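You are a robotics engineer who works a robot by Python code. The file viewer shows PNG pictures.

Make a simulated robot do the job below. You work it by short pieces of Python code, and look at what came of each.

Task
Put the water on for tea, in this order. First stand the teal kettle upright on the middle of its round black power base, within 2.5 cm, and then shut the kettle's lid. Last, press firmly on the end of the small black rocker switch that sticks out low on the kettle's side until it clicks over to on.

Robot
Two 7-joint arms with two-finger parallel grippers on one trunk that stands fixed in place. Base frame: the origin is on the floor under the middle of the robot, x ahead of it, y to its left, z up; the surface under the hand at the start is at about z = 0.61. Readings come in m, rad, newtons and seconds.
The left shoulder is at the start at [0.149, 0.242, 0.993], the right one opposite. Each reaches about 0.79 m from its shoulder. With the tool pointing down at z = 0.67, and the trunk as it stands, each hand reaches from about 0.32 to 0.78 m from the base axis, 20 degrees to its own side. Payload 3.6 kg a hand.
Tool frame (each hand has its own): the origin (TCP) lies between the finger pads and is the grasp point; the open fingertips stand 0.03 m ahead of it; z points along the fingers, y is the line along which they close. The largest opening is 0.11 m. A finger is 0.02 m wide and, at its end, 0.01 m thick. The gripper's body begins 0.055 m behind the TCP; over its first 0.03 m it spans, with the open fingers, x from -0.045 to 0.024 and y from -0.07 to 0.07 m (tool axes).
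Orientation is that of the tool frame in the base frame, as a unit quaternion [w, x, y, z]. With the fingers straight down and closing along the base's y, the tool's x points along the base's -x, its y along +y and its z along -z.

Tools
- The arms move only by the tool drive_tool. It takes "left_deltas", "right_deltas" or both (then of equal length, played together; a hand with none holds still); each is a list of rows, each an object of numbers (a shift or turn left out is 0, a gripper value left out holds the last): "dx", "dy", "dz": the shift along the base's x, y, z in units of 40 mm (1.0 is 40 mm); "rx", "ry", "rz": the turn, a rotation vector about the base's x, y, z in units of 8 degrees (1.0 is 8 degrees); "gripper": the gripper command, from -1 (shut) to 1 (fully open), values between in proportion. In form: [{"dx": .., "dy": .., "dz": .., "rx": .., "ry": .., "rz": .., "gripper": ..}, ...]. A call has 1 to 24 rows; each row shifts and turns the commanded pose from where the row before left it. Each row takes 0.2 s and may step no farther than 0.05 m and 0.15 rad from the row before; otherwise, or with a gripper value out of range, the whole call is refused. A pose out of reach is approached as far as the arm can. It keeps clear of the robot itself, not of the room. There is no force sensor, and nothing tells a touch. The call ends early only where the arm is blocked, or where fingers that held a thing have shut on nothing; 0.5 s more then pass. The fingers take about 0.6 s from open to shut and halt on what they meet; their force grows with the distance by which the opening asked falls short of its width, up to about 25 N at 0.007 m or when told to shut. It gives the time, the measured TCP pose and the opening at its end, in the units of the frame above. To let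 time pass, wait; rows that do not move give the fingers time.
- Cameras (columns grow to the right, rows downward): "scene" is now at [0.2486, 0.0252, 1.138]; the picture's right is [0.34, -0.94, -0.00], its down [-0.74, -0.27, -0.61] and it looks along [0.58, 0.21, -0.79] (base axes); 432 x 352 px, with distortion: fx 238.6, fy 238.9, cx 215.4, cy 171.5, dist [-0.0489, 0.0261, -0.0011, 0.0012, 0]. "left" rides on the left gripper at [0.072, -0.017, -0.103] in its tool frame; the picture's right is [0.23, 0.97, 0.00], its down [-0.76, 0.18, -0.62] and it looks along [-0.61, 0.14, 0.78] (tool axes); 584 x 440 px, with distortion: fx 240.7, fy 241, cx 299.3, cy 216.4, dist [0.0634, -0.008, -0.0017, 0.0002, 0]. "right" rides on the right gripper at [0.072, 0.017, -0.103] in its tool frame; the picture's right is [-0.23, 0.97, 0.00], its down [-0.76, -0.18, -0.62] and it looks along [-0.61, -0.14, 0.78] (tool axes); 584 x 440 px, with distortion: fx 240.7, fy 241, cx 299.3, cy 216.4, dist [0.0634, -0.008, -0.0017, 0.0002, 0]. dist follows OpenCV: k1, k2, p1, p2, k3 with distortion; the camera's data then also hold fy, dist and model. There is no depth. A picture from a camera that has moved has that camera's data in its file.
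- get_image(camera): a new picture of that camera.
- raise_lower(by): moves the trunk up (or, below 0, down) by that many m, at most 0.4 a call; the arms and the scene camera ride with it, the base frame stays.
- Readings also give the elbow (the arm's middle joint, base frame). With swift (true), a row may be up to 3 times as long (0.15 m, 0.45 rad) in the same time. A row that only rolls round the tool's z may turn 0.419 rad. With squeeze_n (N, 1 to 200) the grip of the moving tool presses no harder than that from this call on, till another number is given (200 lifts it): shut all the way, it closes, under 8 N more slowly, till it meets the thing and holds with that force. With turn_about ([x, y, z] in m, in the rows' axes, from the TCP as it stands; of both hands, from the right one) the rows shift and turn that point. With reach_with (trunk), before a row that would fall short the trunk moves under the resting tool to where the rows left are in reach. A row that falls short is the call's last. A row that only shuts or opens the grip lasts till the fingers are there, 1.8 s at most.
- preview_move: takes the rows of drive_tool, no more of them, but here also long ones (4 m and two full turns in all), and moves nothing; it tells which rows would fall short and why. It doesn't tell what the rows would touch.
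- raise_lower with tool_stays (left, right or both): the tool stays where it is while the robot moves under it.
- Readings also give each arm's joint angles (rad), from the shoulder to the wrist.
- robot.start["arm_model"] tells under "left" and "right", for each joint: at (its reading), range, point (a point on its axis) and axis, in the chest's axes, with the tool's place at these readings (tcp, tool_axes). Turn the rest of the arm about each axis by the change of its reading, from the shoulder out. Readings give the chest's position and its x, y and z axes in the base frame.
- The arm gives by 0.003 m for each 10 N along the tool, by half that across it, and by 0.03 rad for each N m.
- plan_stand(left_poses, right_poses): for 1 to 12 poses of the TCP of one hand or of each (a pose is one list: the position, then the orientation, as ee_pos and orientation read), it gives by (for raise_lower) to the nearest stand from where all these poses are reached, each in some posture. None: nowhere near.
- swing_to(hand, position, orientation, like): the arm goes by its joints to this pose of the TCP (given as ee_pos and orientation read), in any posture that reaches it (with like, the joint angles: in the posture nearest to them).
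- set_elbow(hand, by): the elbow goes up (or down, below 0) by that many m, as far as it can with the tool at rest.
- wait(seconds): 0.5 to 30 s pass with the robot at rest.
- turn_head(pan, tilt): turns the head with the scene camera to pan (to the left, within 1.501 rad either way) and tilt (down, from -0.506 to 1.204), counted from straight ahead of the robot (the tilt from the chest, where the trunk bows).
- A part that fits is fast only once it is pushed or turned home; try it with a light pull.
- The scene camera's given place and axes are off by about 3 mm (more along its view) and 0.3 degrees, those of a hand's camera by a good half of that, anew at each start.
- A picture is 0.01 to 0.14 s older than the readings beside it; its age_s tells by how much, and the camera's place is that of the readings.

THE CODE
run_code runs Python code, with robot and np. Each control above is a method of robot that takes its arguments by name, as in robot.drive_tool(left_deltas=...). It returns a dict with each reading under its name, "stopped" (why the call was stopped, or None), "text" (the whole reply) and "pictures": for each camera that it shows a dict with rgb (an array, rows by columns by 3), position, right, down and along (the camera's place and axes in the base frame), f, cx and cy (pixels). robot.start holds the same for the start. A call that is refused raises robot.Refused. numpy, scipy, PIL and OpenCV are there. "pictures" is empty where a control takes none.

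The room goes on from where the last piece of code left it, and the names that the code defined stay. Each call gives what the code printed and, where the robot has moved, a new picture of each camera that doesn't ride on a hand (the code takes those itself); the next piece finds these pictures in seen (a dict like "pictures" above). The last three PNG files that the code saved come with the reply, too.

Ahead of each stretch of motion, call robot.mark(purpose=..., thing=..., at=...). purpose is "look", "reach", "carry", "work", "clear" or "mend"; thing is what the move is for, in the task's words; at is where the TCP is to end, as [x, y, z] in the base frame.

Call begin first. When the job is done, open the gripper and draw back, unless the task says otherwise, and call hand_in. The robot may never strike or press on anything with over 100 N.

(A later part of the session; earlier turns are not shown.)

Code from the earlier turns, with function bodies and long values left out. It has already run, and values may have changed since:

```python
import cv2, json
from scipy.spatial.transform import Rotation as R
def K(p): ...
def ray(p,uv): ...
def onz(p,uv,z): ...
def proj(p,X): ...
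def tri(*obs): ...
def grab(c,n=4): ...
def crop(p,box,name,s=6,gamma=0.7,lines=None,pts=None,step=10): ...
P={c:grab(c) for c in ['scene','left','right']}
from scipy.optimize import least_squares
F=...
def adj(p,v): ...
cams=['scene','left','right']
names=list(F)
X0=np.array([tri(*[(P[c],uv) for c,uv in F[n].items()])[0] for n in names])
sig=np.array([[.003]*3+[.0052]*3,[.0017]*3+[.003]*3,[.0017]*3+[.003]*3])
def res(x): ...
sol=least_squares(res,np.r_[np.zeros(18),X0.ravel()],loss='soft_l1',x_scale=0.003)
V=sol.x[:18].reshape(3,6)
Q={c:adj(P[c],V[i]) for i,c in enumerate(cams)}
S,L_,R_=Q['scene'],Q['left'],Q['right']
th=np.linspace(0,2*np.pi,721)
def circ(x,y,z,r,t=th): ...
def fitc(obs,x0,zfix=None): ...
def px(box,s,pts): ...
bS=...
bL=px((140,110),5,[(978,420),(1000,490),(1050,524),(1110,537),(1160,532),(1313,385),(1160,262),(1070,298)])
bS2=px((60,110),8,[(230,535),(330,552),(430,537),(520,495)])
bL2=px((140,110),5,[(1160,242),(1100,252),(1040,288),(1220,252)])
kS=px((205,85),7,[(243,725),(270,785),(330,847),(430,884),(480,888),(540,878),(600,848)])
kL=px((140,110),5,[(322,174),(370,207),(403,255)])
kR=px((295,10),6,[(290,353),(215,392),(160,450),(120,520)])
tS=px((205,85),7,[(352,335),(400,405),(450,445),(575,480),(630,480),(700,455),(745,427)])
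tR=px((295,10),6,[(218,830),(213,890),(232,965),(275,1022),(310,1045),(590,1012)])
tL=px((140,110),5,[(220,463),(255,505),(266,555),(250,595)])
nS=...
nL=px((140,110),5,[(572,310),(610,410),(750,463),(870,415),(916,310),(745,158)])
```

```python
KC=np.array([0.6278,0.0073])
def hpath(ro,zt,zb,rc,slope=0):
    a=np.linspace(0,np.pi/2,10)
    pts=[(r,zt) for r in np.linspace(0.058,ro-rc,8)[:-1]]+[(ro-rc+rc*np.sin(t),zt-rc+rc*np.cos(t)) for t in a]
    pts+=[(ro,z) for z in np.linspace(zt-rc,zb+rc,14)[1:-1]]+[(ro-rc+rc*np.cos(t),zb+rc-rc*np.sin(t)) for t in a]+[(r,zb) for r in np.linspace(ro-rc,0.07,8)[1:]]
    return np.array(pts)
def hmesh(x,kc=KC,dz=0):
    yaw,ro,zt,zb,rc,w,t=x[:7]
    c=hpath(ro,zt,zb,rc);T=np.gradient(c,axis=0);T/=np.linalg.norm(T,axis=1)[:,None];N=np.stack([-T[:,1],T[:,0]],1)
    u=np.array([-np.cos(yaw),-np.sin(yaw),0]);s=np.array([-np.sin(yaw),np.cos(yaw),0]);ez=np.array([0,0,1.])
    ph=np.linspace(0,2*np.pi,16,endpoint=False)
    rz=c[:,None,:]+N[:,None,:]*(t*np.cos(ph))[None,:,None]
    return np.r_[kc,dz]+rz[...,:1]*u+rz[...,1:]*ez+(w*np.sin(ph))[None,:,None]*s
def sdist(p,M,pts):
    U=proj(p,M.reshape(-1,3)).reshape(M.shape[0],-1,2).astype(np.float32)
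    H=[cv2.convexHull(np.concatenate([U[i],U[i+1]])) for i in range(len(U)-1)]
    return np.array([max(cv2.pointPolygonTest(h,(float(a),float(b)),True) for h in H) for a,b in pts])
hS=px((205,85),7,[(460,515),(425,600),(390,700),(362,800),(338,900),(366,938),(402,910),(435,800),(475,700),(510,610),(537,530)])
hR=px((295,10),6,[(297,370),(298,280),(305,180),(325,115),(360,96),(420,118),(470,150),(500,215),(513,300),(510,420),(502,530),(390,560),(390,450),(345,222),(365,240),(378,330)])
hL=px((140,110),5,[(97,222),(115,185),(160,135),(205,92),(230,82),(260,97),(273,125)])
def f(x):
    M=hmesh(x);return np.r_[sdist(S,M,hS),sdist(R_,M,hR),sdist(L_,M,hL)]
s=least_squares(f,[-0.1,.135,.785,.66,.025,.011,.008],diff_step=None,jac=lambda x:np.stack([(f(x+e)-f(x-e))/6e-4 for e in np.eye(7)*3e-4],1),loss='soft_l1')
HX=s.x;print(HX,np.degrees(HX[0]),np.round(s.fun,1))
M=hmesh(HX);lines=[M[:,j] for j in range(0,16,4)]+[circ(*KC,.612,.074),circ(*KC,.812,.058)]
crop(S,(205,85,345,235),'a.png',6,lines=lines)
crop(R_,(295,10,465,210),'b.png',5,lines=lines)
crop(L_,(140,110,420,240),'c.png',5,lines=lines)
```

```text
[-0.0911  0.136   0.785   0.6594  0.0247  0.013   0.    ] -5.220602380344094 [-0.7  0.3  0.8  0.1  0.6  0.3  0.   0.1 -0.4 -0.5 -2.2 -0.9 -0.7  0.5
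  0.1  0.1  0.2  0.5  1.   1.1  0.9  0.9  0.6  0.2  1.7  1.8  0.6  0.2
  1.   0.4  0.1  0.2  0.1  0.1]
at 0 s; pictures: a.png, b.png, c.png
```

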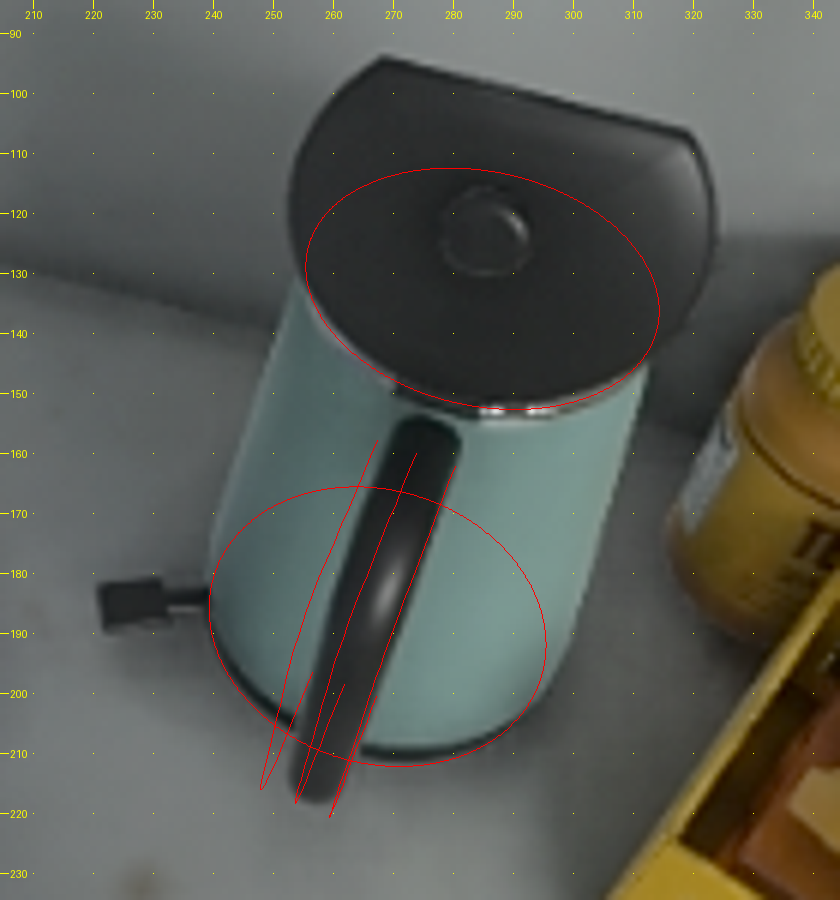

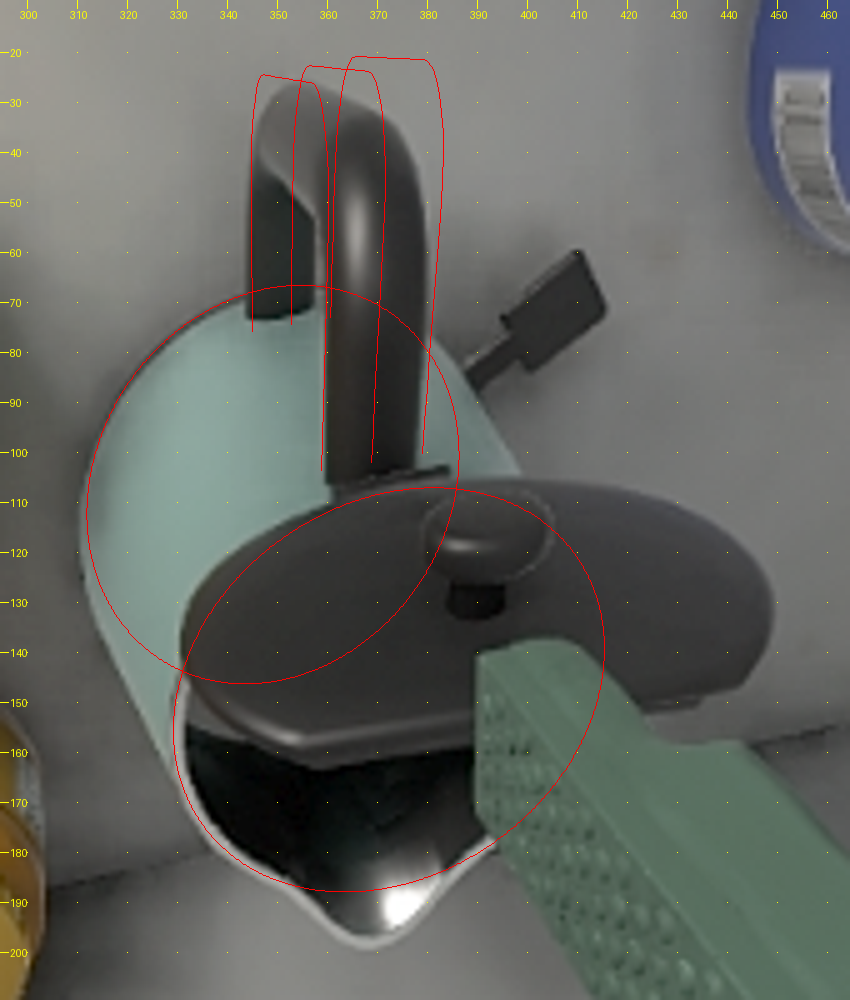

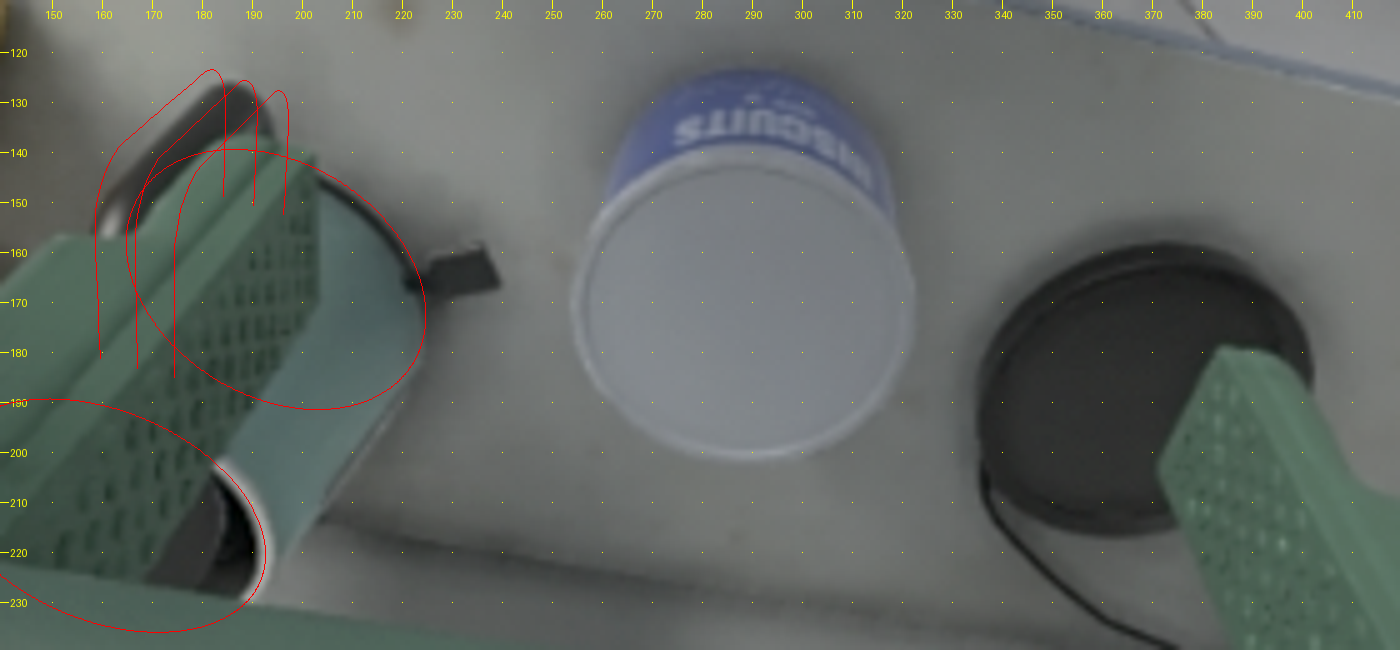

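```python
def hline(x,kc=KC,dz=0):
    yaw,ro,zt,zb,rc=x[:5]
    c=hpath(ro,zt,zb,rc);i=np.linspace(0,len(c)-1,500);c=np.stack([np.interp(i,np.arange(len(c)),c[:,k]) for k in(0,1)],1)
    u=np.array([-np.cos(yaw),-np.sin(yaw),0])
    return np.r_[kc,dz]+c[:,:1]*u+c[:,1:]*np.array([0,0,1.])
def rd(p,C,pts):
    o=[]
    for uv in pts:
        d=ray(p,uv);o.append(np.linalg.norm(np.cross(C-p['position'],d),axis=1).min())
    return np.array(o)
def f(x):
    C=hline(x,KC+[0,x[6]]);return 1000*(np.r_[rd(S,C,hS),rd(R_,C,hR),rd(L_,C,hL)]-x[5])
s=least_squares(f,[-0.09,.125,.785,.66,.025,.01,0],x_scale=.01)
HX=s.x;print(HX,np.degrees(HX[0]),np.round(s.fun,1))
M=hmesh(np.r_[HX[:6],HX[5]],KC+[0,HX[6]]);lines=[M[:,j] for j in range(0,16,4)]+[circ(*KC,.612,.074),circ(*KC,.812,.058)]
crop(S,(205,85,345,235),'a.png',6,lines=lines)
crop(R_,(295,10,465,210),'b.png',5,lines=lines)
crop(L_,(140,110,420,240),'c.png',5,lines=lines)
```

```text
[-0.0824  0.1228  0.799   0.6495  0.036   0.0097 -0.0028] -4.718416714354063 [ 0.4  0.7  0.8  0.8  0.2 -0.7 -0.6 -1.2  0.2  0.9  0.4 -0.2 -0.6 -0.6
  1.   1.1 -0.9 -1.   0.7  1.6  1.5  1.3  1.6  2.  -7.2 -1.5  3.  -1.6
 -1.4 -0.1  0.6  0.3 -0.6 -1. ]
at 0 s; pictures: a.png, b.png, c.png
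```

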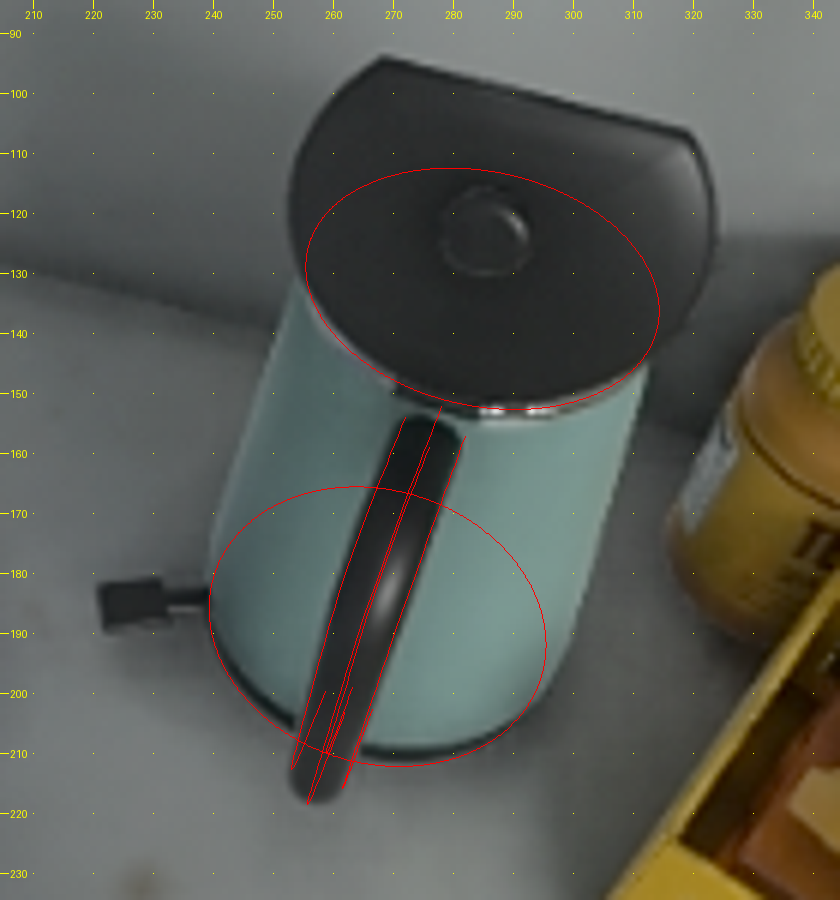

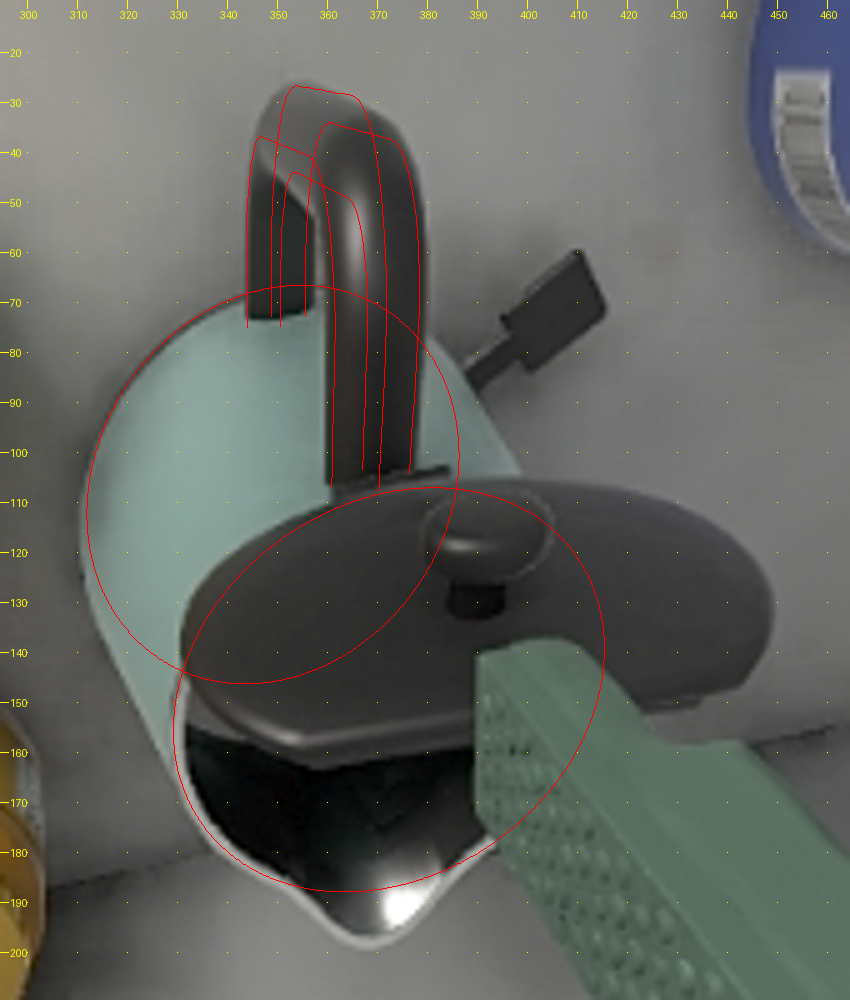

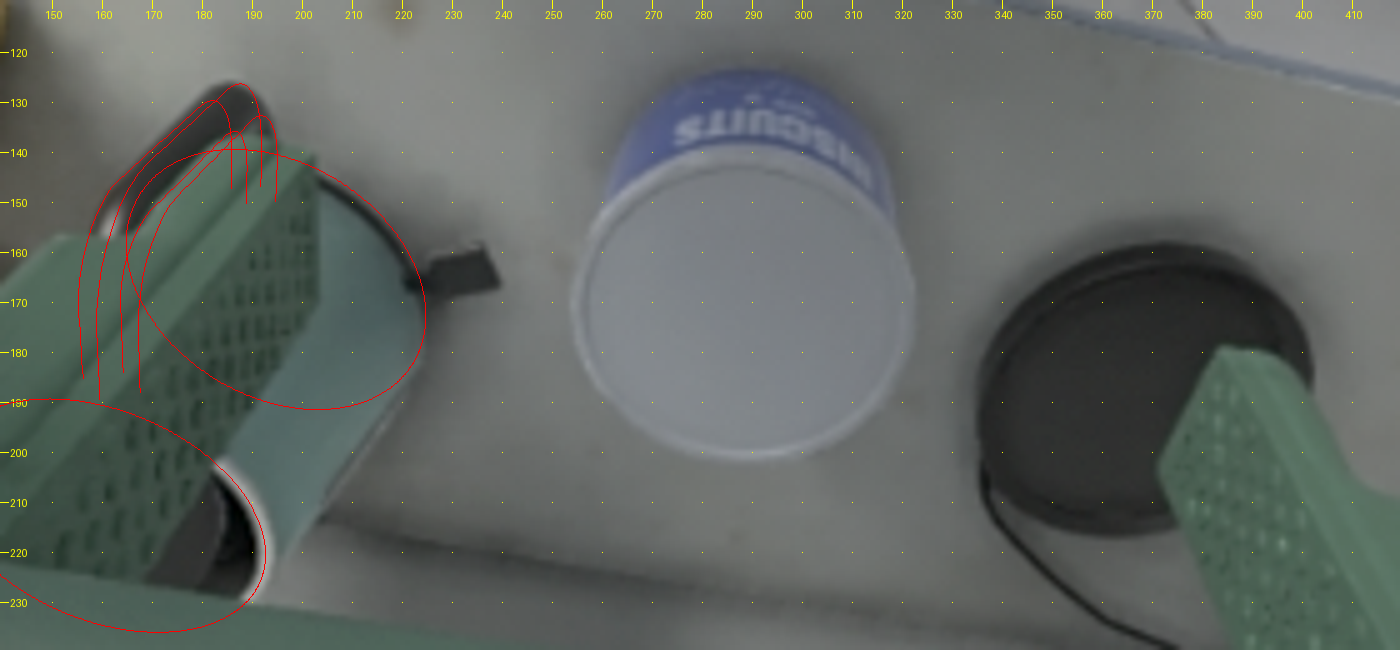

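```python
from scipy.spatial.transform import Slerp
from scipy.interpolate import PchipInterpolator
def q2R(q): return R.from_quat([q[1],q[2],q[3],q[0]])
def R2q(r): q=r.as_quat();return [float(q[3]),float(q[0]),float(q[1]),float(q[2])]
def ori(head,pitch,roll=0):
    h,t=np.radians([head,pitch])
    z=np.array([np.cos(h)*np.cos(t),np.sin(h)*np.cos(t),-np.sin(t)]);y=np.array([-np.sin(h),np.cos(h),0])
    return R.from_matrix(np.stack([np.cross(y,z),y,z],1))*R.from_euler('z',roll,degrees=True)
def row(a,b,g=None):
    d=(np.array(b[0])-a[0])/.04;r=np.degrees((b[1]*a[1].inv()).as_rotvec())/8
    o=dict(zip(['dx','dy','dz','rx','ry','rz'],map(float,np.r_[d,r])))
    if g is not None:o['gripper']=float(g)
    return o
st=robot.start
CUR={h:(np.array(st[h+'_ee_pos']),q2R(st[h+'_orientation'])) for h in['left','right']}
def kpt(c,head,r,z,lat=0):
    h=np.radians(head);return np.array([c[0]-r*np.cos(h)-lat*np.sin(h),c[1]-r*np.sin(h)+lat*np.cos(h),z])
BC=np.array([.578,.465])
def prev(ws):
    a=CUR['left'];rows=[]
    for w in ws: rows.append(row(a,w));a=w
    return robot.preview_move(left_deltas=rows)['text']
for hd in (10,25):
  ws=[(kpt(KC,-5,.14,.825),ori(-5,50)),(kpt(KC,-5,.091,.763),ori(-5,50)),(kpt(KC,-5,.091,.92),ori(-5,50)),(kpt((KC+BC)/2,hd/2,.091,.92),ori(hd/2,50)),(kpt(BC,hd,.091,.92),ori(hd,50)),(kpt(BC,hd,.091,.79),ori(hd,50)),(kpt(BC,hd,.14,.85),ori(hd,50)),(kpt(BC,hd,.10,.96),ori(hd,50)),(kpt(BC,hd,-.02,.88),ori(hd,70)),(kpt(BC,hd-55,.13,.85),ori(hd-55,70)),(kpt(BC,hd-55,.13,.69),ori(hd-55,70))]
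  print(prev(ws))
  print(robot.plan_stand(left_poses=[list(map(float,w[0]))+R2q(w[1]) for w in ws])['text'])
sw=(np.array([0.5648,0.1129])+[0.5842,0.1229])/2-KC;print(np.linalg.norm(sw),np.degrees(np.arctan2(sw[1],sw[0])))
```

```text
left hand would fall short: row 10, 11 (row 10: joint 3, 7 at its end (1 is at the shoulder); short by 0.142 m and 0.942 rad; another posture of the arm reaches the last pose; with reach_with the robot looks for a place from which the rows are in reach)
by: 0.0
left hand would fall short: row 7, 8, 10, 11 (row 7: joint 4 at its end (1 is at the shoulder); short by 0.028 m and 0.0 rad; another posture of the arm reaches the last pose; with reach_with the robot looks for a place from which the rows are in reach)
by: 0.1
0.12277316482033035 115.73019908816012
at 0 s; pictures: scene
```

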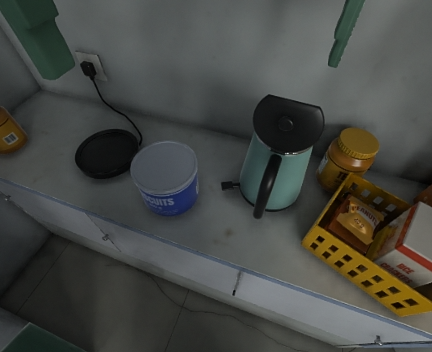

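```python
AM=st['arm_model']['left'];CP=np.array(st['chest position']);CA=np.array(st['chest axes']).T
def fk(q,CP=CP,CA=CA):
    Rm=np.eye(3);t=np.zeros(3);pts=[]
    for i in range(7):
        p=np.array(AM['point'][i]);a=np.array(AM['axis'][i]);pts.append(Rm@p+t)
        Ri=R.from_rotvec(a/np.linalg.norm(a)*(q[i]-AM['at'][i])).as_matrix()
        t=t+Rm@(p-Ri@p);Rm=Rm@Ri
    return CP+CA@(Rm@np.array(AM['tcp'])+t),CA@Rm@np.array(AM['tool_axes']).T,CP+np.array(pts)@CA.T
print(fk(AM['at']))
for hd in (-5,5,12):
 for th_,pi_ in ((0,90),(0,75),(-20,80),(-30,75),(30,90),(-45,80)):
  ws=[(kpt(KC,-5,.14,.825),ori(-5,52)),(kpt(KC,-5,.091,.763),ori(-5,52)),(kpt(KC,-5,.091,.92),ori(-5,52)),(kpt((KC+BC)/2,hd/2,.091,.92),ori(hd/2,52)),(kpt(KC*.25+BC*.75,hd*.75,.091,.92),ori(hd*.75,52)),(kpt(BC,hd,.091,.90),ori(hd,52)),(kpt(BC,hd,.091,.79),ori(hd,52)),(kpt(BC,hd,.14,.85),ori(hd,52)),(kpt(BC,hd,.11,.96),ori(hd,52)),(kpt(BC,hd,-.02,.88),ori(hd,70)),(kpt(BC,hd-60,.12,.88),ori(th_,pi_)),(kpt(BC,hd-60,.12,.69),ori(th_,pi_))]
  print(hd,th_,pi_,prev(ws)[:150])
```

```text
(array([0.3461, 0.2221, 1.089 ]), array([[-1.    , -0.    ,  0.0004],
       [-0.0001,  1.    ,  0.0004],
       [-0.0004,  0.0004, -1.    ]]), array([[0.148 , 0.1742, 0.9921],
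       [0.148 , 0.2422, 0.9921],
       [0.1913, 0.3162, 1.0298],
       [0.3031, 0.4716, 1.1389],
       [0.3285, 0.3993, 1.1978],
       [0.3461, 0.222 , 1.2789],
       [0.3461, 0.222 , 1.2239]]))
-5 0 90 left hand would fall short: row 6, 9, 10, 11, 12 (row 6: joint 7 at its end (1 is at the shoulder); short by 0.015 m and 0.0 rad; another posture of t
-5 0 75 left hand would fall short: row 6, 9, 10, 11, 12 (row 6: joint 7 at its end (1 is at the shoulder); short by 0.015 m and 0.0 rad; another posture of t
-5 -20 80 left hand would fall short: row 6, 9, 10, 11, 12 (row 6: joint 7 at its end (1 is at the shoulder); short by 0.015 m and 0.0 rad; another posture of t
-5 -30 75 left hand would fall short: row 6, 9, 10, 11, 12 (row 6: joint 7 at its end (1 is at the shoulder); short by 0.015 m and 0.0 rad; another posture of t
-5 30 90 left hand would fall short: row 6, 9, 10, 11, 12 (row 6: joint 7 at its end (1 is at the shoulder); short by 0.015 m and 0.0 rad; another posture of t
-5 -45 80 left hand would fall short: row 6, 9, 10, 11, 12 (row 6: joint 7 at its end (1 is at the shoulder); short by 0.015 m and 0.0 rad; another posture of t
5 0 90 left hand would fall short: row 10, 11, 12 (row 10: joint 7 at its end (1 is at the shoulder); short by 0.015 m and 0.035 rad; another posture of the 
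5 0 75 left hand would fall short: row 10, 11, 12 (row 10: joint 7 at its end (1 is at the shoulder); short by 0.015 m and 0.035 rad; another posture of the 
5 -20 80 left hand would fall short: row 10, 11, 12 (row 10: joint 7 at its end (1 is at the shoulder); short by 0.015 m and 0.035 rad; another posture of the 
5 -30 75 left hand would fall short: row 10, 11, 12 (row 10: joint 7 at its end (1 is at the shoulder); short by 0.015 m and 0.035 rad; another posture of the 
5 30 90 left hand would fall short: row 10, 11, 12 (row 10: joint 7 at its end (1 is at the shoulder); short by 0.015 m and 0.035 rad; another posture of the 
5 -45 80 left hand would fall short: row 10, 11, 12 (row 10: joint 7 at its end (1 is at the shoulder); short by 0.015 m and 0.035 rad; another posture of the 
12 0 90 left hand would fall short: row 11, 12 (row 11: joint 3, 7 at its end (1 is at the shoulder); short by 0.12 m and 0.384 rad; another posture of the ar
12 0 75 left hand would fall short: row 11, 12 (row 11: joint 3, 7 at its end (1 is at the shoulder); short by 0.114 m and 0.209 rad; another posture of the a
12 -20 80 left hand would fall short: row 11, 12 (row 11: joint 7 at its end (1 is at the shoulder); short by 0.125 m and 0.559 rad; another posture of the arm 
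12 -30 75 left hand would fall short: row 11, 12 (row 11: joint 3, 7 at its end (1 is at the shoulder); short by 0.122 m and 0.698 rad; another posture of the a
12 30 90 left hand would fall short: row 11, 12 (row 11: joint 3, 7 at its end (1 is at the shoulder); short by 0.087 m and 0.297 rad; another posture of the a
12 -45 80 left hand would fall short: row 11, 12 (row 11: joint 7 at its end (1 is at the shoulder); short by 0.127 m and 0.995 rad; another posture of the arm
at 0 s; pictures: scene
```

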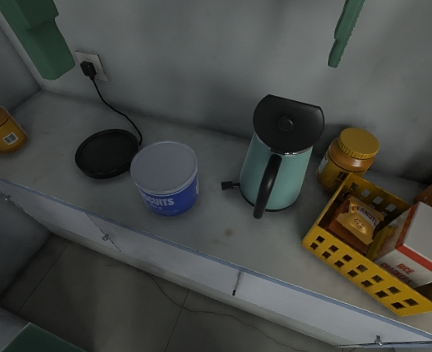

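```python
RG=np.array(AM['range'])
AX=[np.array(a)/np.linalg.norm(a) for a in AM['axis']];PT=[np.array(a) for a in AM['point']]
def fkJ(q,CP,CA):
    Rm=CA.copy();t=CP.copy();ps=[];ax=[]
    for i in range(7):
        ps.append(Rm@PT[i]+t);ax.append(Rm@AX[i])
        Ri=cv2.Rodrigues(AX[i]*(q[i]-AM['at'][i]))[0]
        t=t+Rm@(PT[i]-Ri@PT[i]);Rm=Rm@Ri
    p=Rm@np.array(AM['tcp'])+t;ps=np.array(ps);ax=np.array(ax)
    return p,Rm@np.array(AM['tool_axes']).T,np.vstack([np.cross(ax,p-ps).T,ax.T]),ps
def track(q,ws,CP,CA,n=12,gain=0.02):
    q=np.array(q);out=[];p,Rm,_,_=fkJ(q,CP,CA);a=(p,R.from_matrix(Rm))
    for w in ws:
        rv=(w[1]*a[1].inv()).as_rotvec()
        for s in np.linspace(0,1,n+1)[1:]:
            pt=a[0]+(w[0]-a[0])*s;Rt=(R.from_rotvec(rv*s)*a[1]).as_matrix()
            for k in range(4):
                p,Rm,J,ps=fkJ(q,CP,CA);e=np.r_[pt-p,R.from_matrix(Rt@Rm.T).as_rotvec()];Ji=np.linalg.pinv(J)
                g=np.exp(-(q-RG[:,0])/.25)-np.exp(-(RG[:,1]-q)/.25)
                q=q+Ji@e+((np.eye(7)-Ji@J)@np.clip(g,-2,2)*gain if k<2 else 0)
        out.append((q.copy(),ps[3]));a=w
    return out
np.set_printoptions(precision=3,suppress=True,linewidth=160)
for dz,hd in((0,12),(0.12,22),(0.2,22)):
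    ws=[(kpt(KC,-5,.14,.825),ori(-5,52)),(kpt(KC,-5,.091,.763),ori(-5,52)),(kpt(KC,-5,.091,.92),ori(-5,52)),(kpt((KC+BC)/2,hd/2,.091,.92),ori(hd/2,52)),(kpt(BC,hd,.091,.90),ori(hd,52)),(kpt(BC,hd,.091,.79),ori(hd,52)),(kpt(BC,hd,.14,.85),ori(hd,52)),(kpt(BC,hd,.11,.96),ori(hd,52)),(kpt(BC,hd,-.02,.88),ori(hd,60)),(kpt(BC,hd-60,.12,.88),ori(hd-15,55)),(kpt(BC,hd-60,.13,.69),ori(hd-15,55))]
    print(dz,hd)
    for q,e in track(AM['at'],ws,CP+[0,0,dz],CA): print(q,e,np.minimum(q-RG[:,0],RG[:,1]-q).min().round(2))
```

```text
0 12
[ 2.087  0.282 -1.757  2.261 -2.815  1.946 -1.84 ] [0.453 0.302 1.032] 0.05
[ 2.01   0.267 -1.909  2.069 -2.847  1.697 -1.778] [0.456 0.298 1.004] 0.02
[ 2.335  0.318 -1.683  2.071 -2.449  1.774 -1.986] [0.431 0.312 1.107] 0.41
[ 2.448  1.016 -1.796  2.442 -2.455  1.775 -2.147] [0.316 0.492 1.078] 0.07
[ 2.465  1.744 -1.818  2.316 -2.407  1.624 -2.83 ] [0.129 0.554 0.973] 0.17
[ 2.265  1.769 -2.06   2.32  -2.599  1.234 -2.536] [0.118 0.553 0.968] 0.19
[ 2.248  1.924 -1.78   2.497 -2.478  1.472 -2.723] [0.073 0.545 0.962] 0.02
[ 2.299  1.716 -1.429  2.31  -2.318  1.821 -2.935] [0.131 0.555 0.99 ] 0.07
[ 2.109  1.384 -1.597  1.815 -2.27   1.523 -2.915] [0.234 0.543 1.006] 0.09
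[ 2.101  1.807 -1.557  1.882 -1.946  1.338 -3.492] [0.104 0.552 0.985] -0.49
[ 1.9    1.723 -2.017  1.765 -1.823  0.559 -3.262] [0.126 0.555 0.98 ] -0.26
0.12 22
[ 1.848  0.236 -1.989  2.148 -3.101  1.835 -1.707] [0.455 0.289 1.072] -0.24
[ 1.829  0.171 -2.138  1.88  -3.016  1.508 -1.559] [0.456 0.271 1.062] -0.15
[ 2.216  0.237 -1.974  2.095 -2.641  1.572 -1.671] [0.449 0.289 1.185] 0.22
[ 2.377  0.827 -2.234  2.453 -2.782  1.585 -1.643] [0.363 0.456 1.192] 0.06
[ 2.501  1.66  -2.354  2.354 -2.801  1.411 -2.271] [0.153 0.555 1.091] 0.06
[ 2.12   1.45  -2.428  2.191 -3.09   1.109 -1.745] [0.208 0.55  1.101] -0.23
[ 2.111  1.686 -2.234  2.463 -3.051  1.34  -2.037] [0.138 0.555 1.092] -0.19
[ 2.247  1.704 -1.867  2.45  -2.675  1.597 -2.418] [0.137 0.555 1.1  ] 0.06
[ 2.083  1.337 -1.955  1.817 -2.389  1.194 -2.422] [0.247 0.539 1.115] 0.47
[ 2.052  1.839 -1.913  2.011 -2.194  0.933 -2.955] [0.093 0.55  1.096] 0.05
[ 1.719  1.457 -2.299  1.649 -3.11   0.269 -1.561] [0.2   0.55  1.081] -0.25
0.2 22
[ 1.665  0.214 -2.08   1.984 -3.248  1.73  -1.652] [0.443 0.284 1.094] -0.39
[ 1.634  0.131 -2.188  1.669 -3.13   1.4   -1.508] [0.441 0.259 1.082] -0.27
[ 2.07   0.173 -2.118  2.019 -2.812  1.505 -1.536] [0.459 0.271 1.218] 0.05
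[ 2.229  0.7   -2.416  2.362 -3.009  1.497 -1.402] [0.395 0.428 1.243] -0.15
[ 2.358  1.512 -2.556  2.249 -3.003  1.165 -1.883] [0.189 0.553 1.184] -0.14
[ 1.812  1.256 -2.381  1.993 -3.305  1.012 -1.388] [0.26  0.533 1.156] -0.44
[ 1.827  1.494 -2.269  2.298 -3.304  1.198 -1.662] [0.192 0.552 1.168] -0.44
[ 2.007  1.657 -1.978  2.402 -2.881  1.351 -2.141] [0.149 0.555 1.181] -0.02
[ 1.892  1.261 -1.992  1.722 -2.464  0.972 -2.216] [0.268 0.531 1.174] 0.4
[ 1.832  1.718 -2.006  1.906 -2.32   0.594 -2.63 ] [0.127 0.555 1.182] 0.37
[ 1.015  1.267 -1.68   1.368 -3.552  0.211 -1.135] [0.218 0.531 1.094] -0.69
at 0 s; pictures: none, as the robot has not moved
```

```python
def ik(q,w,CP=CP,CA=CA,it=150):
    q=np.array(q,float);Rt=w[1].as_matrix()
    for k in range(it):
        p,Rm,J,ps=fkJ(q,CP,CA);e=np.r_[w[0]-p,R.from_matrix(Rt@Rm.T).as_rotvec()];Ji=J.T@np.linalg.inv(J@J.T+1e-5*np.eye(6))
        g=np.exp(-(q-RG[:,0])/.25)-np.exp(-(RG[:,1]-q)/.25)
        d=Ji@e;d*=min(1,.3/np.abs(d).max())
        q=q+d+((np.eye(7)-Ji@J)@np.clip(g,-2,2)*.02 if k<it-5 else 0)
    return q,np.linalg.norm(e)
for roll,pit,seed in((0,52,[2.0,.5,-1.7,2.2,-.8,-1.9,.2]),(180,45,[2.2,.5,-1.7,2.2,-2.5,1.9,1.3])):
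  for hd in(8,):
    o=lambda h,p:ori(h,p,roll)
    ws=[(kpt(KC,-5,.14,.825),o(-5,pit)),(kpt(KC,-5,.091,.763),o(-5,pit)),(kpt(KC,-5,.091,.92),o(-5,pit)),(kpt((KC+BC)/2,hd/2,.091,.92),o(hd/2,pit)),(kpt(BC,hd,.091,.90),o(hd,pit)),(kpt(BC,hd,.091,.79),o(hd,pit)),(kpt(BC,hd,.14,.85),o(hd,pit)),(kpt(BC,hd,.11,.96),o(hd,pit)),(kpt(BC,hd,-.02,.88),o(hd,60)),(kpt(BC,hd-60,.12,.88),o(hd-15,65)),(kpt(BC,hd-60,.13,.69),o(hd-15,65))]
    q0,e=ik(seed,ws[0]);print(roll,hd,q0,e)
    for q,e in track(q0,ws,CP,CA): print(q,e,np.minimum(q-RG[:,0],RG[:,1]-q).min().round(2))
    for s_ in np.linspace(0,1,7):
        p,Rm,J,ps=fkJ(np.array(AM['at'])*(1-s_)+q0*s_,CP,CA);print('   ',p,Rm[:,2])
```

```text
0 8 [ 0.564 -0.476 -0.641  2.261  0.444 -2.645  1.188] 1.2046432403906453e-15
[ 0.572 -0.467 -0.643  2.261  0.468 -2.663  1.213] [0.225 0.086 0.732] -0.07
[ 0.677 -0.211 -0.649  2.069  0.531 -2.35   1.275] [0.261 0.16  0.712] 0.19
[ 0.907 -0.736 -0.387  2.07   0.53  -2.889  1.196] [0.286 0.025 0.814] -0.33
[ 1.199 -0.747  0.316  2.446  0.483 -3.025  0.593] [0.34  0.037 0.854] -0.35
[ 1.678 -0.262  1.127  2.289  0.524 -2.966 -0.088] [0.449 0.187 0.924] -0.1
[ 1.315 -0.309  1.229  2.293  0.626 -2.601 -0.26 ] [0.401 0.174 0.821] 0.09
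[ 1.664 -0.288  1.332  2.459  0.492 -2.888 -0.391] [0.445 0.181 0.915] -0.03
[ 1.939 -0.271  1.113  2.28   0.101 -2.835 -0.356] [0.456 0.184 1.005] 0.03
[ 1.642 -0.211  1.059  1.806  0.079 -2.396 -0.209] [0.449 0.202 0.914] 0.19
[ 1.803  0.087  1.26   1.737  0.142 -2.72  -0.564] [0.455 0.297 0.959] 0.14
[ 1.319  0.067  1.408  1.653  0.346 -2.317 -0.759] [0.402 0.292 0.816] 0.47
    [0.346 0.222 1.089] [ 0.  0. -1.]
    [0.375 0.071 1.039] [-0.112 -0.422 -0.9  ]
    [ 0.322 -0.063  1.083] [-0.478 -0.831 -0.284]
    [ 0.358 -0.094  1.186] [-0.247 -0.778  0.577]
    [ 0.498 -0.06   1.16 ] [ 0.576 -0.478  0.663]
    [ 0.559 -0.023  0.984] [ 0.964 -0.246 -0.105]
    [0.488 0.02  0.825] [ 0.613 -0.054 -0.788]
180 8 [ 2.407  0.134 -2.056  2.308 -2.699  1.647  1.749] 4.707198694073988e-16
[ 2.419  0.127 -2.065  2.308 -2.689  1.631  1.764] [0.432 0.256 1.124] 0.17
[ 2.272  0.096 -2.206  2.111 -2.806  1.493  1.79 ] [0.449 0.249 1.078] 0.06
[ 2.588  0.247 -1.943  2.141 -2.366  1.487  1.478] [0.401 0.292 1.17 ] 0.37
[ 2.774  0.977 -2.196  2.523 -2.486  1.51   1.232] [0.291 0.487 1.125] -0.01
[ 2.78   1.886 -2.09   2.354 -2.472  1.566  0.19 ] [0.11  0.547 0.928] 0.16
[ 2.587  1.94  -2.339  2.335 -2.663  1.164  0.443] [0.086 0.541 0.92 ] 0.18
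[ 2.448  2.073 -1.956  2.508 -2.504  1.367  0.27 ] [0.043 0.529 0.921] 0.01
[ 2.483  1.822 -1.609  2.352 -2.31   1.667  0.16 ] [0.106 0.552 0.966] 0.16
[ 2.277  1.388 -1.788  1.807 -2.188  1.452  0.174] [0.23  0.544 1.014] 0.67
[ 2.311  1.685 -1.711  1.737 -2.036  1.636 -0.558] [0.143 0.555 0.986] 0.66
[ 2.091  1.639 -2.13   1.653 -1.78   0.851 -0.355] [0.154 0.555 0.977] 0.44
    [0.346 0.222 1.089] [ 0.  0. -1.]
    [0.402 0.193 1.049] [ 0.144  0.127 -0.981]
    [0.448 0.164 1.007] [ 0.299  0.218 -0.929]
    [0.482 0.131 0.965] [ 0.454  0.249 -0.856]
    [0.502 0.095 0.921] [ 0.589  0.207 -0.781]
    [0.504 0.057 0.874] [ 0.68   0.096 -0.727]
    [0.488 0.02  0.825] [ 0.704 -0.062 -0.707]
at 0 s; pictures: none, as the robot has not moved
```

```python
def lean(head,az,tilt):
    # tool down with heading head, then leaned so the fingers point toward azimuth az
    a=np.radians(az);return R.from_rotvec(np.radians(tilt)*np.array([np.sin(a),-np.cos(a),0]))*ori(head,90)
print(lean(0,0,20).as_matrix()[:,2])
for pit in (52,58):
 for hd in (12,18,24):
  base=[(kpt(KC,-5,.125,.825),ori(-5,pit)),(kpt(KC,-5,.089,.76),ori(-5,pit)),(kpt(KC,-5,.089,.91),ori(-5,pit)),(kpt((KC+BC)/2,hd/2,.089,.92),ori(hd/2,pit)),(kpt(KC*.25+BC*.75,hd*.75,.089,.92),ori(hd*.75,pit)),(kpt(BC,hd,.089,.88),ori(hd,pit)),(kpt(BC,hd,.089,.785),ori(hd,pit)),(kpt(BC,hd,.12,.86),ori(hd,pit)),(kpt(BC,hd,.11,.94),ori(hd,pit)),(kpt(BC,hd,-.01,.85),ori(hd,pit))]
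  for dh in(30,50,70):
    o=lean(hd+dh,hd-60,22)
    ws=base+[(kpt(BC,hd-60,.125,.88),o),(kpt(BC,hd-60,.12,.68),o)]
    print(pit,hd,dh,prev(ws)[:130])
```

```text
[ 0.342  0.    -0.94 ]
52 12 30 left hand would fall short: row 11 (row 11: joint 7 at its end (1 is at the shoulder); short by 0.026 m and 0.157 rad; another pos
52 12 50 every row is in reach
52 12 70 every row is in reach
52 18 30 every row is in reach
52 18 50 every row is in reach
52 18 70 every row is in reach
52 24 30 every row is in reach
52 24 50 every row is in reach
52 24 70 every row is in reach
58 12 30 left hand would fall short: row 11, 12 (row 11: joint 7 at its end (1 is at the shoulder); short by 0.034 m and 0.192 rad; another
58 12 50 every row is in reach
58 12 70 every row is in reach
58 18 30 every row is in reach
58 18 50 every row is in reach
58 18 70 every row is in reach
58 24 30 every row is in reach
58 24 50 every row is in reach
58 24 70 every row is in reach
at 0 s; pictures: scene
```

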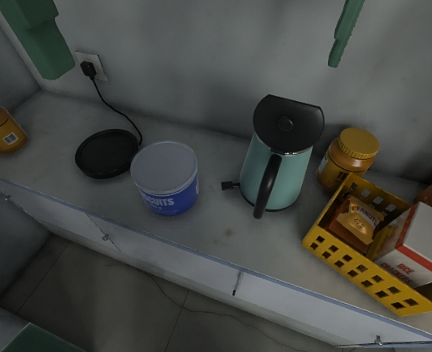

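```python
def dense(a,ws,blend=0.04):
    W=[a]+list(ws);R0=a[1]
    V=np.array([np.r_[w[0],(w[1]*R0.inv()).as_rotvec()*0.3] for w in W])
    pts=[V[0]]
    for i in range(1,len(V)-1):
        d0=V[i]-V[i-1];d1=V[i+1]-V[i];l0,l1=np.linalg.norm(d0),np.linalg.norm(d1)
        b=blend[i-1] if isinstance(blend,(list,tuple)) else blend
        A=V[i]-d0/l0*min(b,l0/2);B=V[i]+d1/l1*min(b,l1/2)
        for t in np.linspace(0,1,15):pts.append((1-t)**2*A+2*t*(1-t)*V[i]+t*t*B)
    pts.append(V[-1]);return np.array(pts),R0
def poses(a,ws,step=0.03,n=None,blend=0.04,ease=0.6):
    D,R0=dense(a,ws,blend);s=np.r_[0,np.cumsum(np.linalg.norm(np.diff(D,axis=0),axis=1))]
    n=n or max(1,int(np.ceil(s[-1]*(1+ease*.57)/step)))
    t=np.linspace(0,1,n+1)[1:];u=((1-ease)*t+ease*(1-np.cos(np.pi*t))/2)*s[-1]
    Y=np.stack([np.interp(u,s,D[:,k]) for k in range(6)],1)
    return [(y[:3],R.from_rotvec(y[3:]/0.3)*R0) for y in Y]
def mkrows(a,ps,g=None):
    rows=[]
    for i,w in enumerate(ps):
        gi=g if (g is None or np.isscalar(g)) else g[i]
        rows.append(row(a,w,gi));a=w
    return rows
def report(r,h='left'):
    global LAST;LAST=r
    print('stopped',r['stopped'],'t',r['clock'],'pos',r[h+'_ee_pos'],'err mm',1000*(np.array(r[h+'_ee_pos'])-CUR[h][0]),'rot err deg',np.degrees((q2R(r[h+'_orientation'])*CUR[h][1].inv()).as_rotvec()),'grip',r[h+'_grip_width'],'q',r[h+'_joint angles'],'chest',r['chest position'])
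def go(ws,g=None,step=0.03,n=None,blend=0.04,ease=0.6,**kw):
    ps=poses(CUR['left'],ws,step,n,blend,ease);rows=mkrows(CUR['left'],ps,g)
    t=robot.preview_move(left_deltas=rows)['text']
    if 'every row' not in t: print('NOT MOVED',t);return
    r=robot.drive_tool(left_deltas=rows,**kw);CUR['left']=ps[-1];report(r);return r
KH=np.array([0.6278,0.0045]);H0=-4.7;PIT=55
ps=poses(CUR['left'],[(kpt(KH,H0,.175,.885),ori(H0,PIT)),(kpt(KH,H0,.135,.8275),ori(H0,PIT))],step=0.04,blend=0.08)
n=len(ps);pr=poses(CUR['right'],[(CUR['right'][0]+[0,-.17,0],CUR['right'][1])],n=7);pr+=[pr[-1]]*(n-7)
lr,rr=mkrows(CUR['left'],ps,0.05),mkrows(CUR['right'],pr)
t=robot.preview_move(left_deltas=lr,right_deltas=rr)['text'];print(n,t)
if 'every row' in t:
    robot.mark(purpose='reach',thing='teal kettle',at=list(map(float,ps[-1][0])))
    r=robot.drive_tool(left_deltas=lr,right_deltas=rr);CUR['left']=ps[-1];CUR['right']=pr[-1];report(r);report(r,'right')
    P1={c:grab(c) for c in cams}
    crop(P1['left'],(0,0,584,440),'a.png',2,lines=lines,step=50)
    crop(P1['right'],(0,0,584,440),'b.png',2,lines=lines,step=50)
```

```text
15 right hand would fall short: row 7 (row 7: joint 7 at its end (1 is at the shoulder); short by 0.006 m and 0.017 rad; another posture of the arm reaches the last pose; with reach_with the robot looks for a place from which the rows are in reach)
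at 0 s; pictures: scene
```

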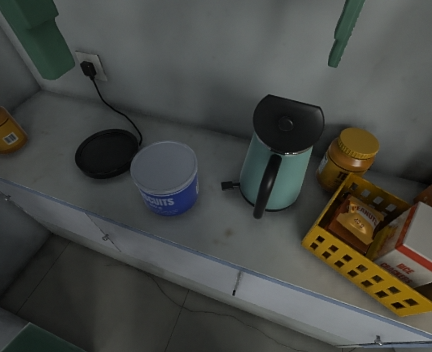

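```python
pr=poses(CUR['right'],[(CUR['right'][0]+[-.03,-.15,0],ori(-10,90))],n=7);pr+=[pr[-1]]*(n-7)
lr,rr=mkrows(CUR['left'],ps,0.05),mkrows(CUR['right'],pr)
t=robot.preview_move(left_deltas=lr,right_deltas=rr)['text'];print(n,t)
if 'every row' in t:
    robot.mark(purpose='reach',thing='teal kettle',at=list(map(float,ps[-1][0])))
    r=robot.drive_tool(left_deltas=lr,right_deltas=rr);CUR['left']=ps[-1];CUR['right']=pr[-1];report(r);report(r,'right')
    P1={c:grab(c) for c in cams}
    crop(P1['left'],(0,0,584,440),'a.png',2,lines=lines,step=50)
    crop(P1['right'],(0,0,584,440),'b.png',2,lines=lines,step=50)
```

```text
15 every row is in reach
stopped stopped in row 5 (right hand): the arm was blocked; the commanded pose is now the measured one t 1.3 pos [0.3632, 0.1894, 1.0571] err mm [-130.054  173.838  229.6  ] rot err deg [ 1.387 29.7    3.675] grip 0.0574 q [2.52, 0.831, -1.189, 2.196, -1.794, 2.477, -2.552] chest [0.1293, 0.0001, 0.999]
stopped stopped in row 5 (right hand): the arm was blocked; the commanded pose is now the measured one t 1.3 pos [0.5252, -0.1297, 1.0302] err mm [16.3 95.9 -0.6] rot err deg [ 0.094 -0.239  6.216] grip 0.1099 q [2.655, 0.515, -1.808, 1.637, -1.642, 2.049, -2.688] chest [0.1293, 0.0001, 0.999]
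at 1 s; pictures: scene, a.png, b.png
```

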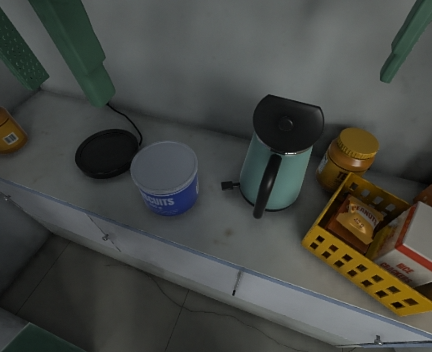

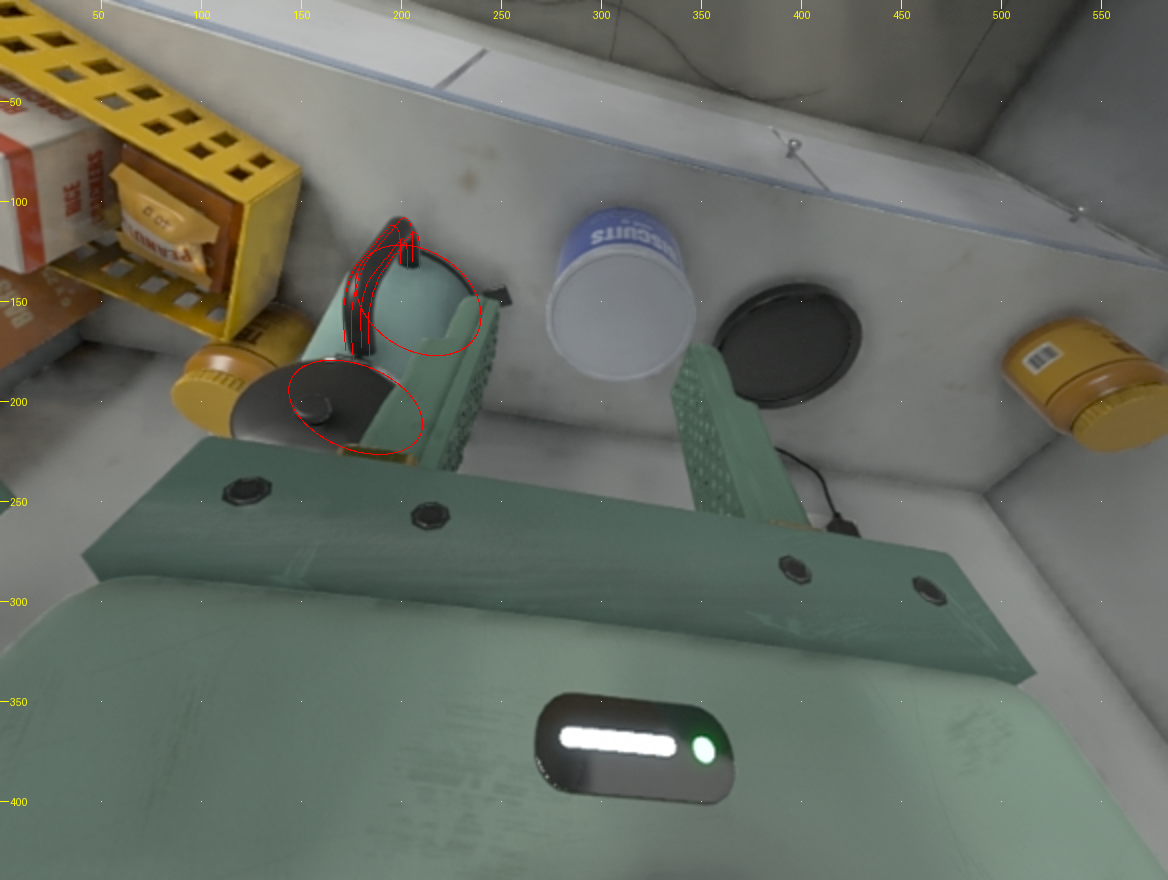

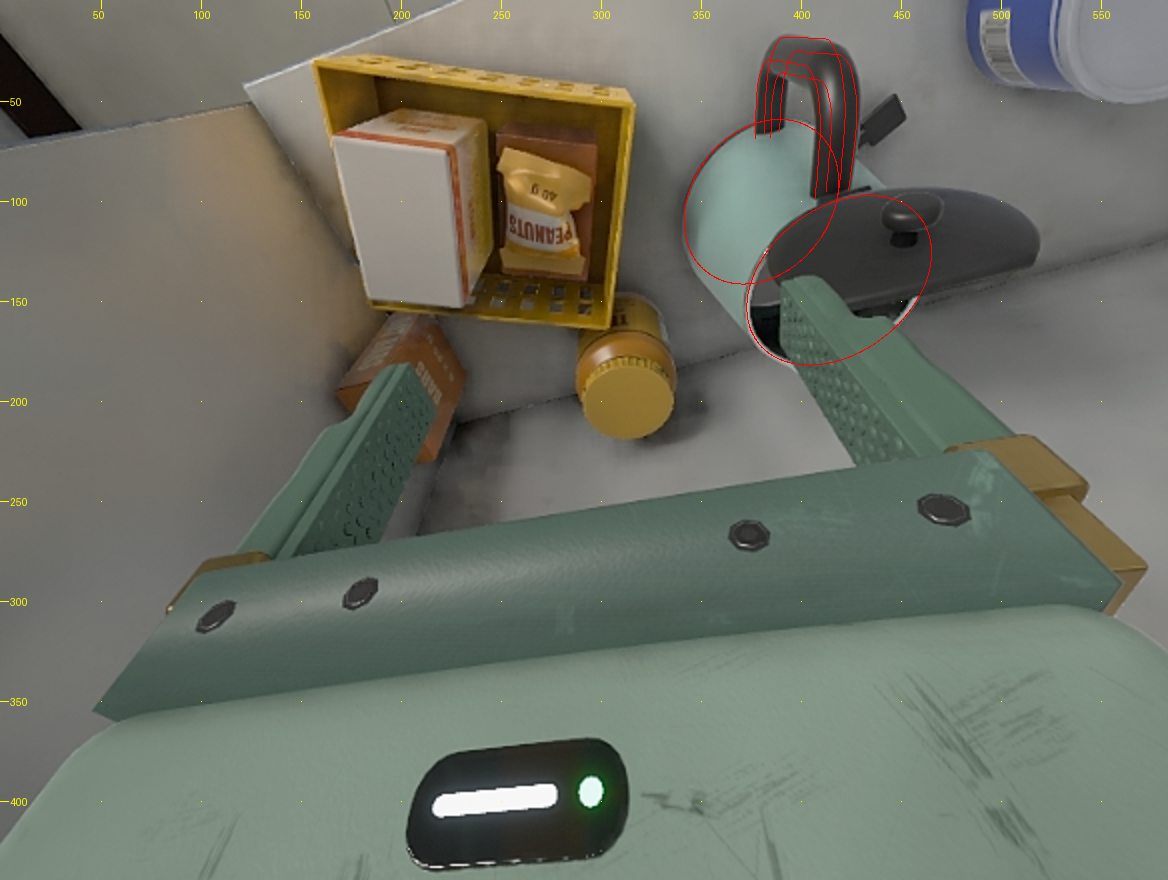

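```python
print(LAST['text'])
for h in['left','right']: CUR[h]=(np.array(LAST[h+'_ee_pos']),q2R(LAST[h+'_orientation']))
for uv in[(122,42),(150,88),(178,130),(213,260)]: print(onz(P1['right'],uv,.612))
for uv in[(492,246),(584,160)]: print('left',onz(P1['left'],uv,.612))
crop(P1['right'],(0,0,300,300),'a.png',4,step=50)
crop(P1['left'],(384,0,584,300),'b.png',4,step=50)
crop(P1['scene'],(0,0,432,352),'c.png',3,step=50)
```

```text
clock: 1.3
left_ee_pos: [0.3632, 0.1894, 1.0571]
left_orientation: [0.046, 0.008, 0.999, -0.001]
left_grip_width: 0.0574
left_joint angles: [2.52, 0.831, -1.189, 2.196, -1.794, 2.477, -2.552]
left_elbow: [0.3358, 0.4514, 1.1299]
right_ee_pos: [0.5252, -0.1297, 1.0302]
right_orientation: [0.002, 0.033, 0.999, 0.001]
right_grip_width: 0.1099
right_joint angles: [2.655, 0.515, -1.808, 1.637, -1.642, 2.049, -2.688]
right_elbow: [0.3689, -0.3718, 1.1749]
left joints allow a turn about the tool's z of: [0.349, -5.76]
right joints allow a turn about the tool's z of: [5.76, -0.175]
trunk travel left (down, up): [-0.113, 0.65]
chest position: [0.1293, 0.0001, 0.999]
chest axes: [[0.9327, -0.0006, -0.3607], [0.0006, 1.0, -0.0003], [0.3607, 0.0001, 0.9327]]
head pan, tilt: [0.342, 0.909]
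stopped in row 5 (right hand): the arm was blocked; the commanded pose is now the measured one
[ 0.404 -0.405  0.612]
[ 0.474 -0.408  0.612]
[ 0.555 -0.405  0.612]
[ 0.944 -0.544  0.612]
left [0.773 0.916 0.612]
left [0.457 0.879 0.612]
at 1 s; pictures: a.png, b.png, c.png
```

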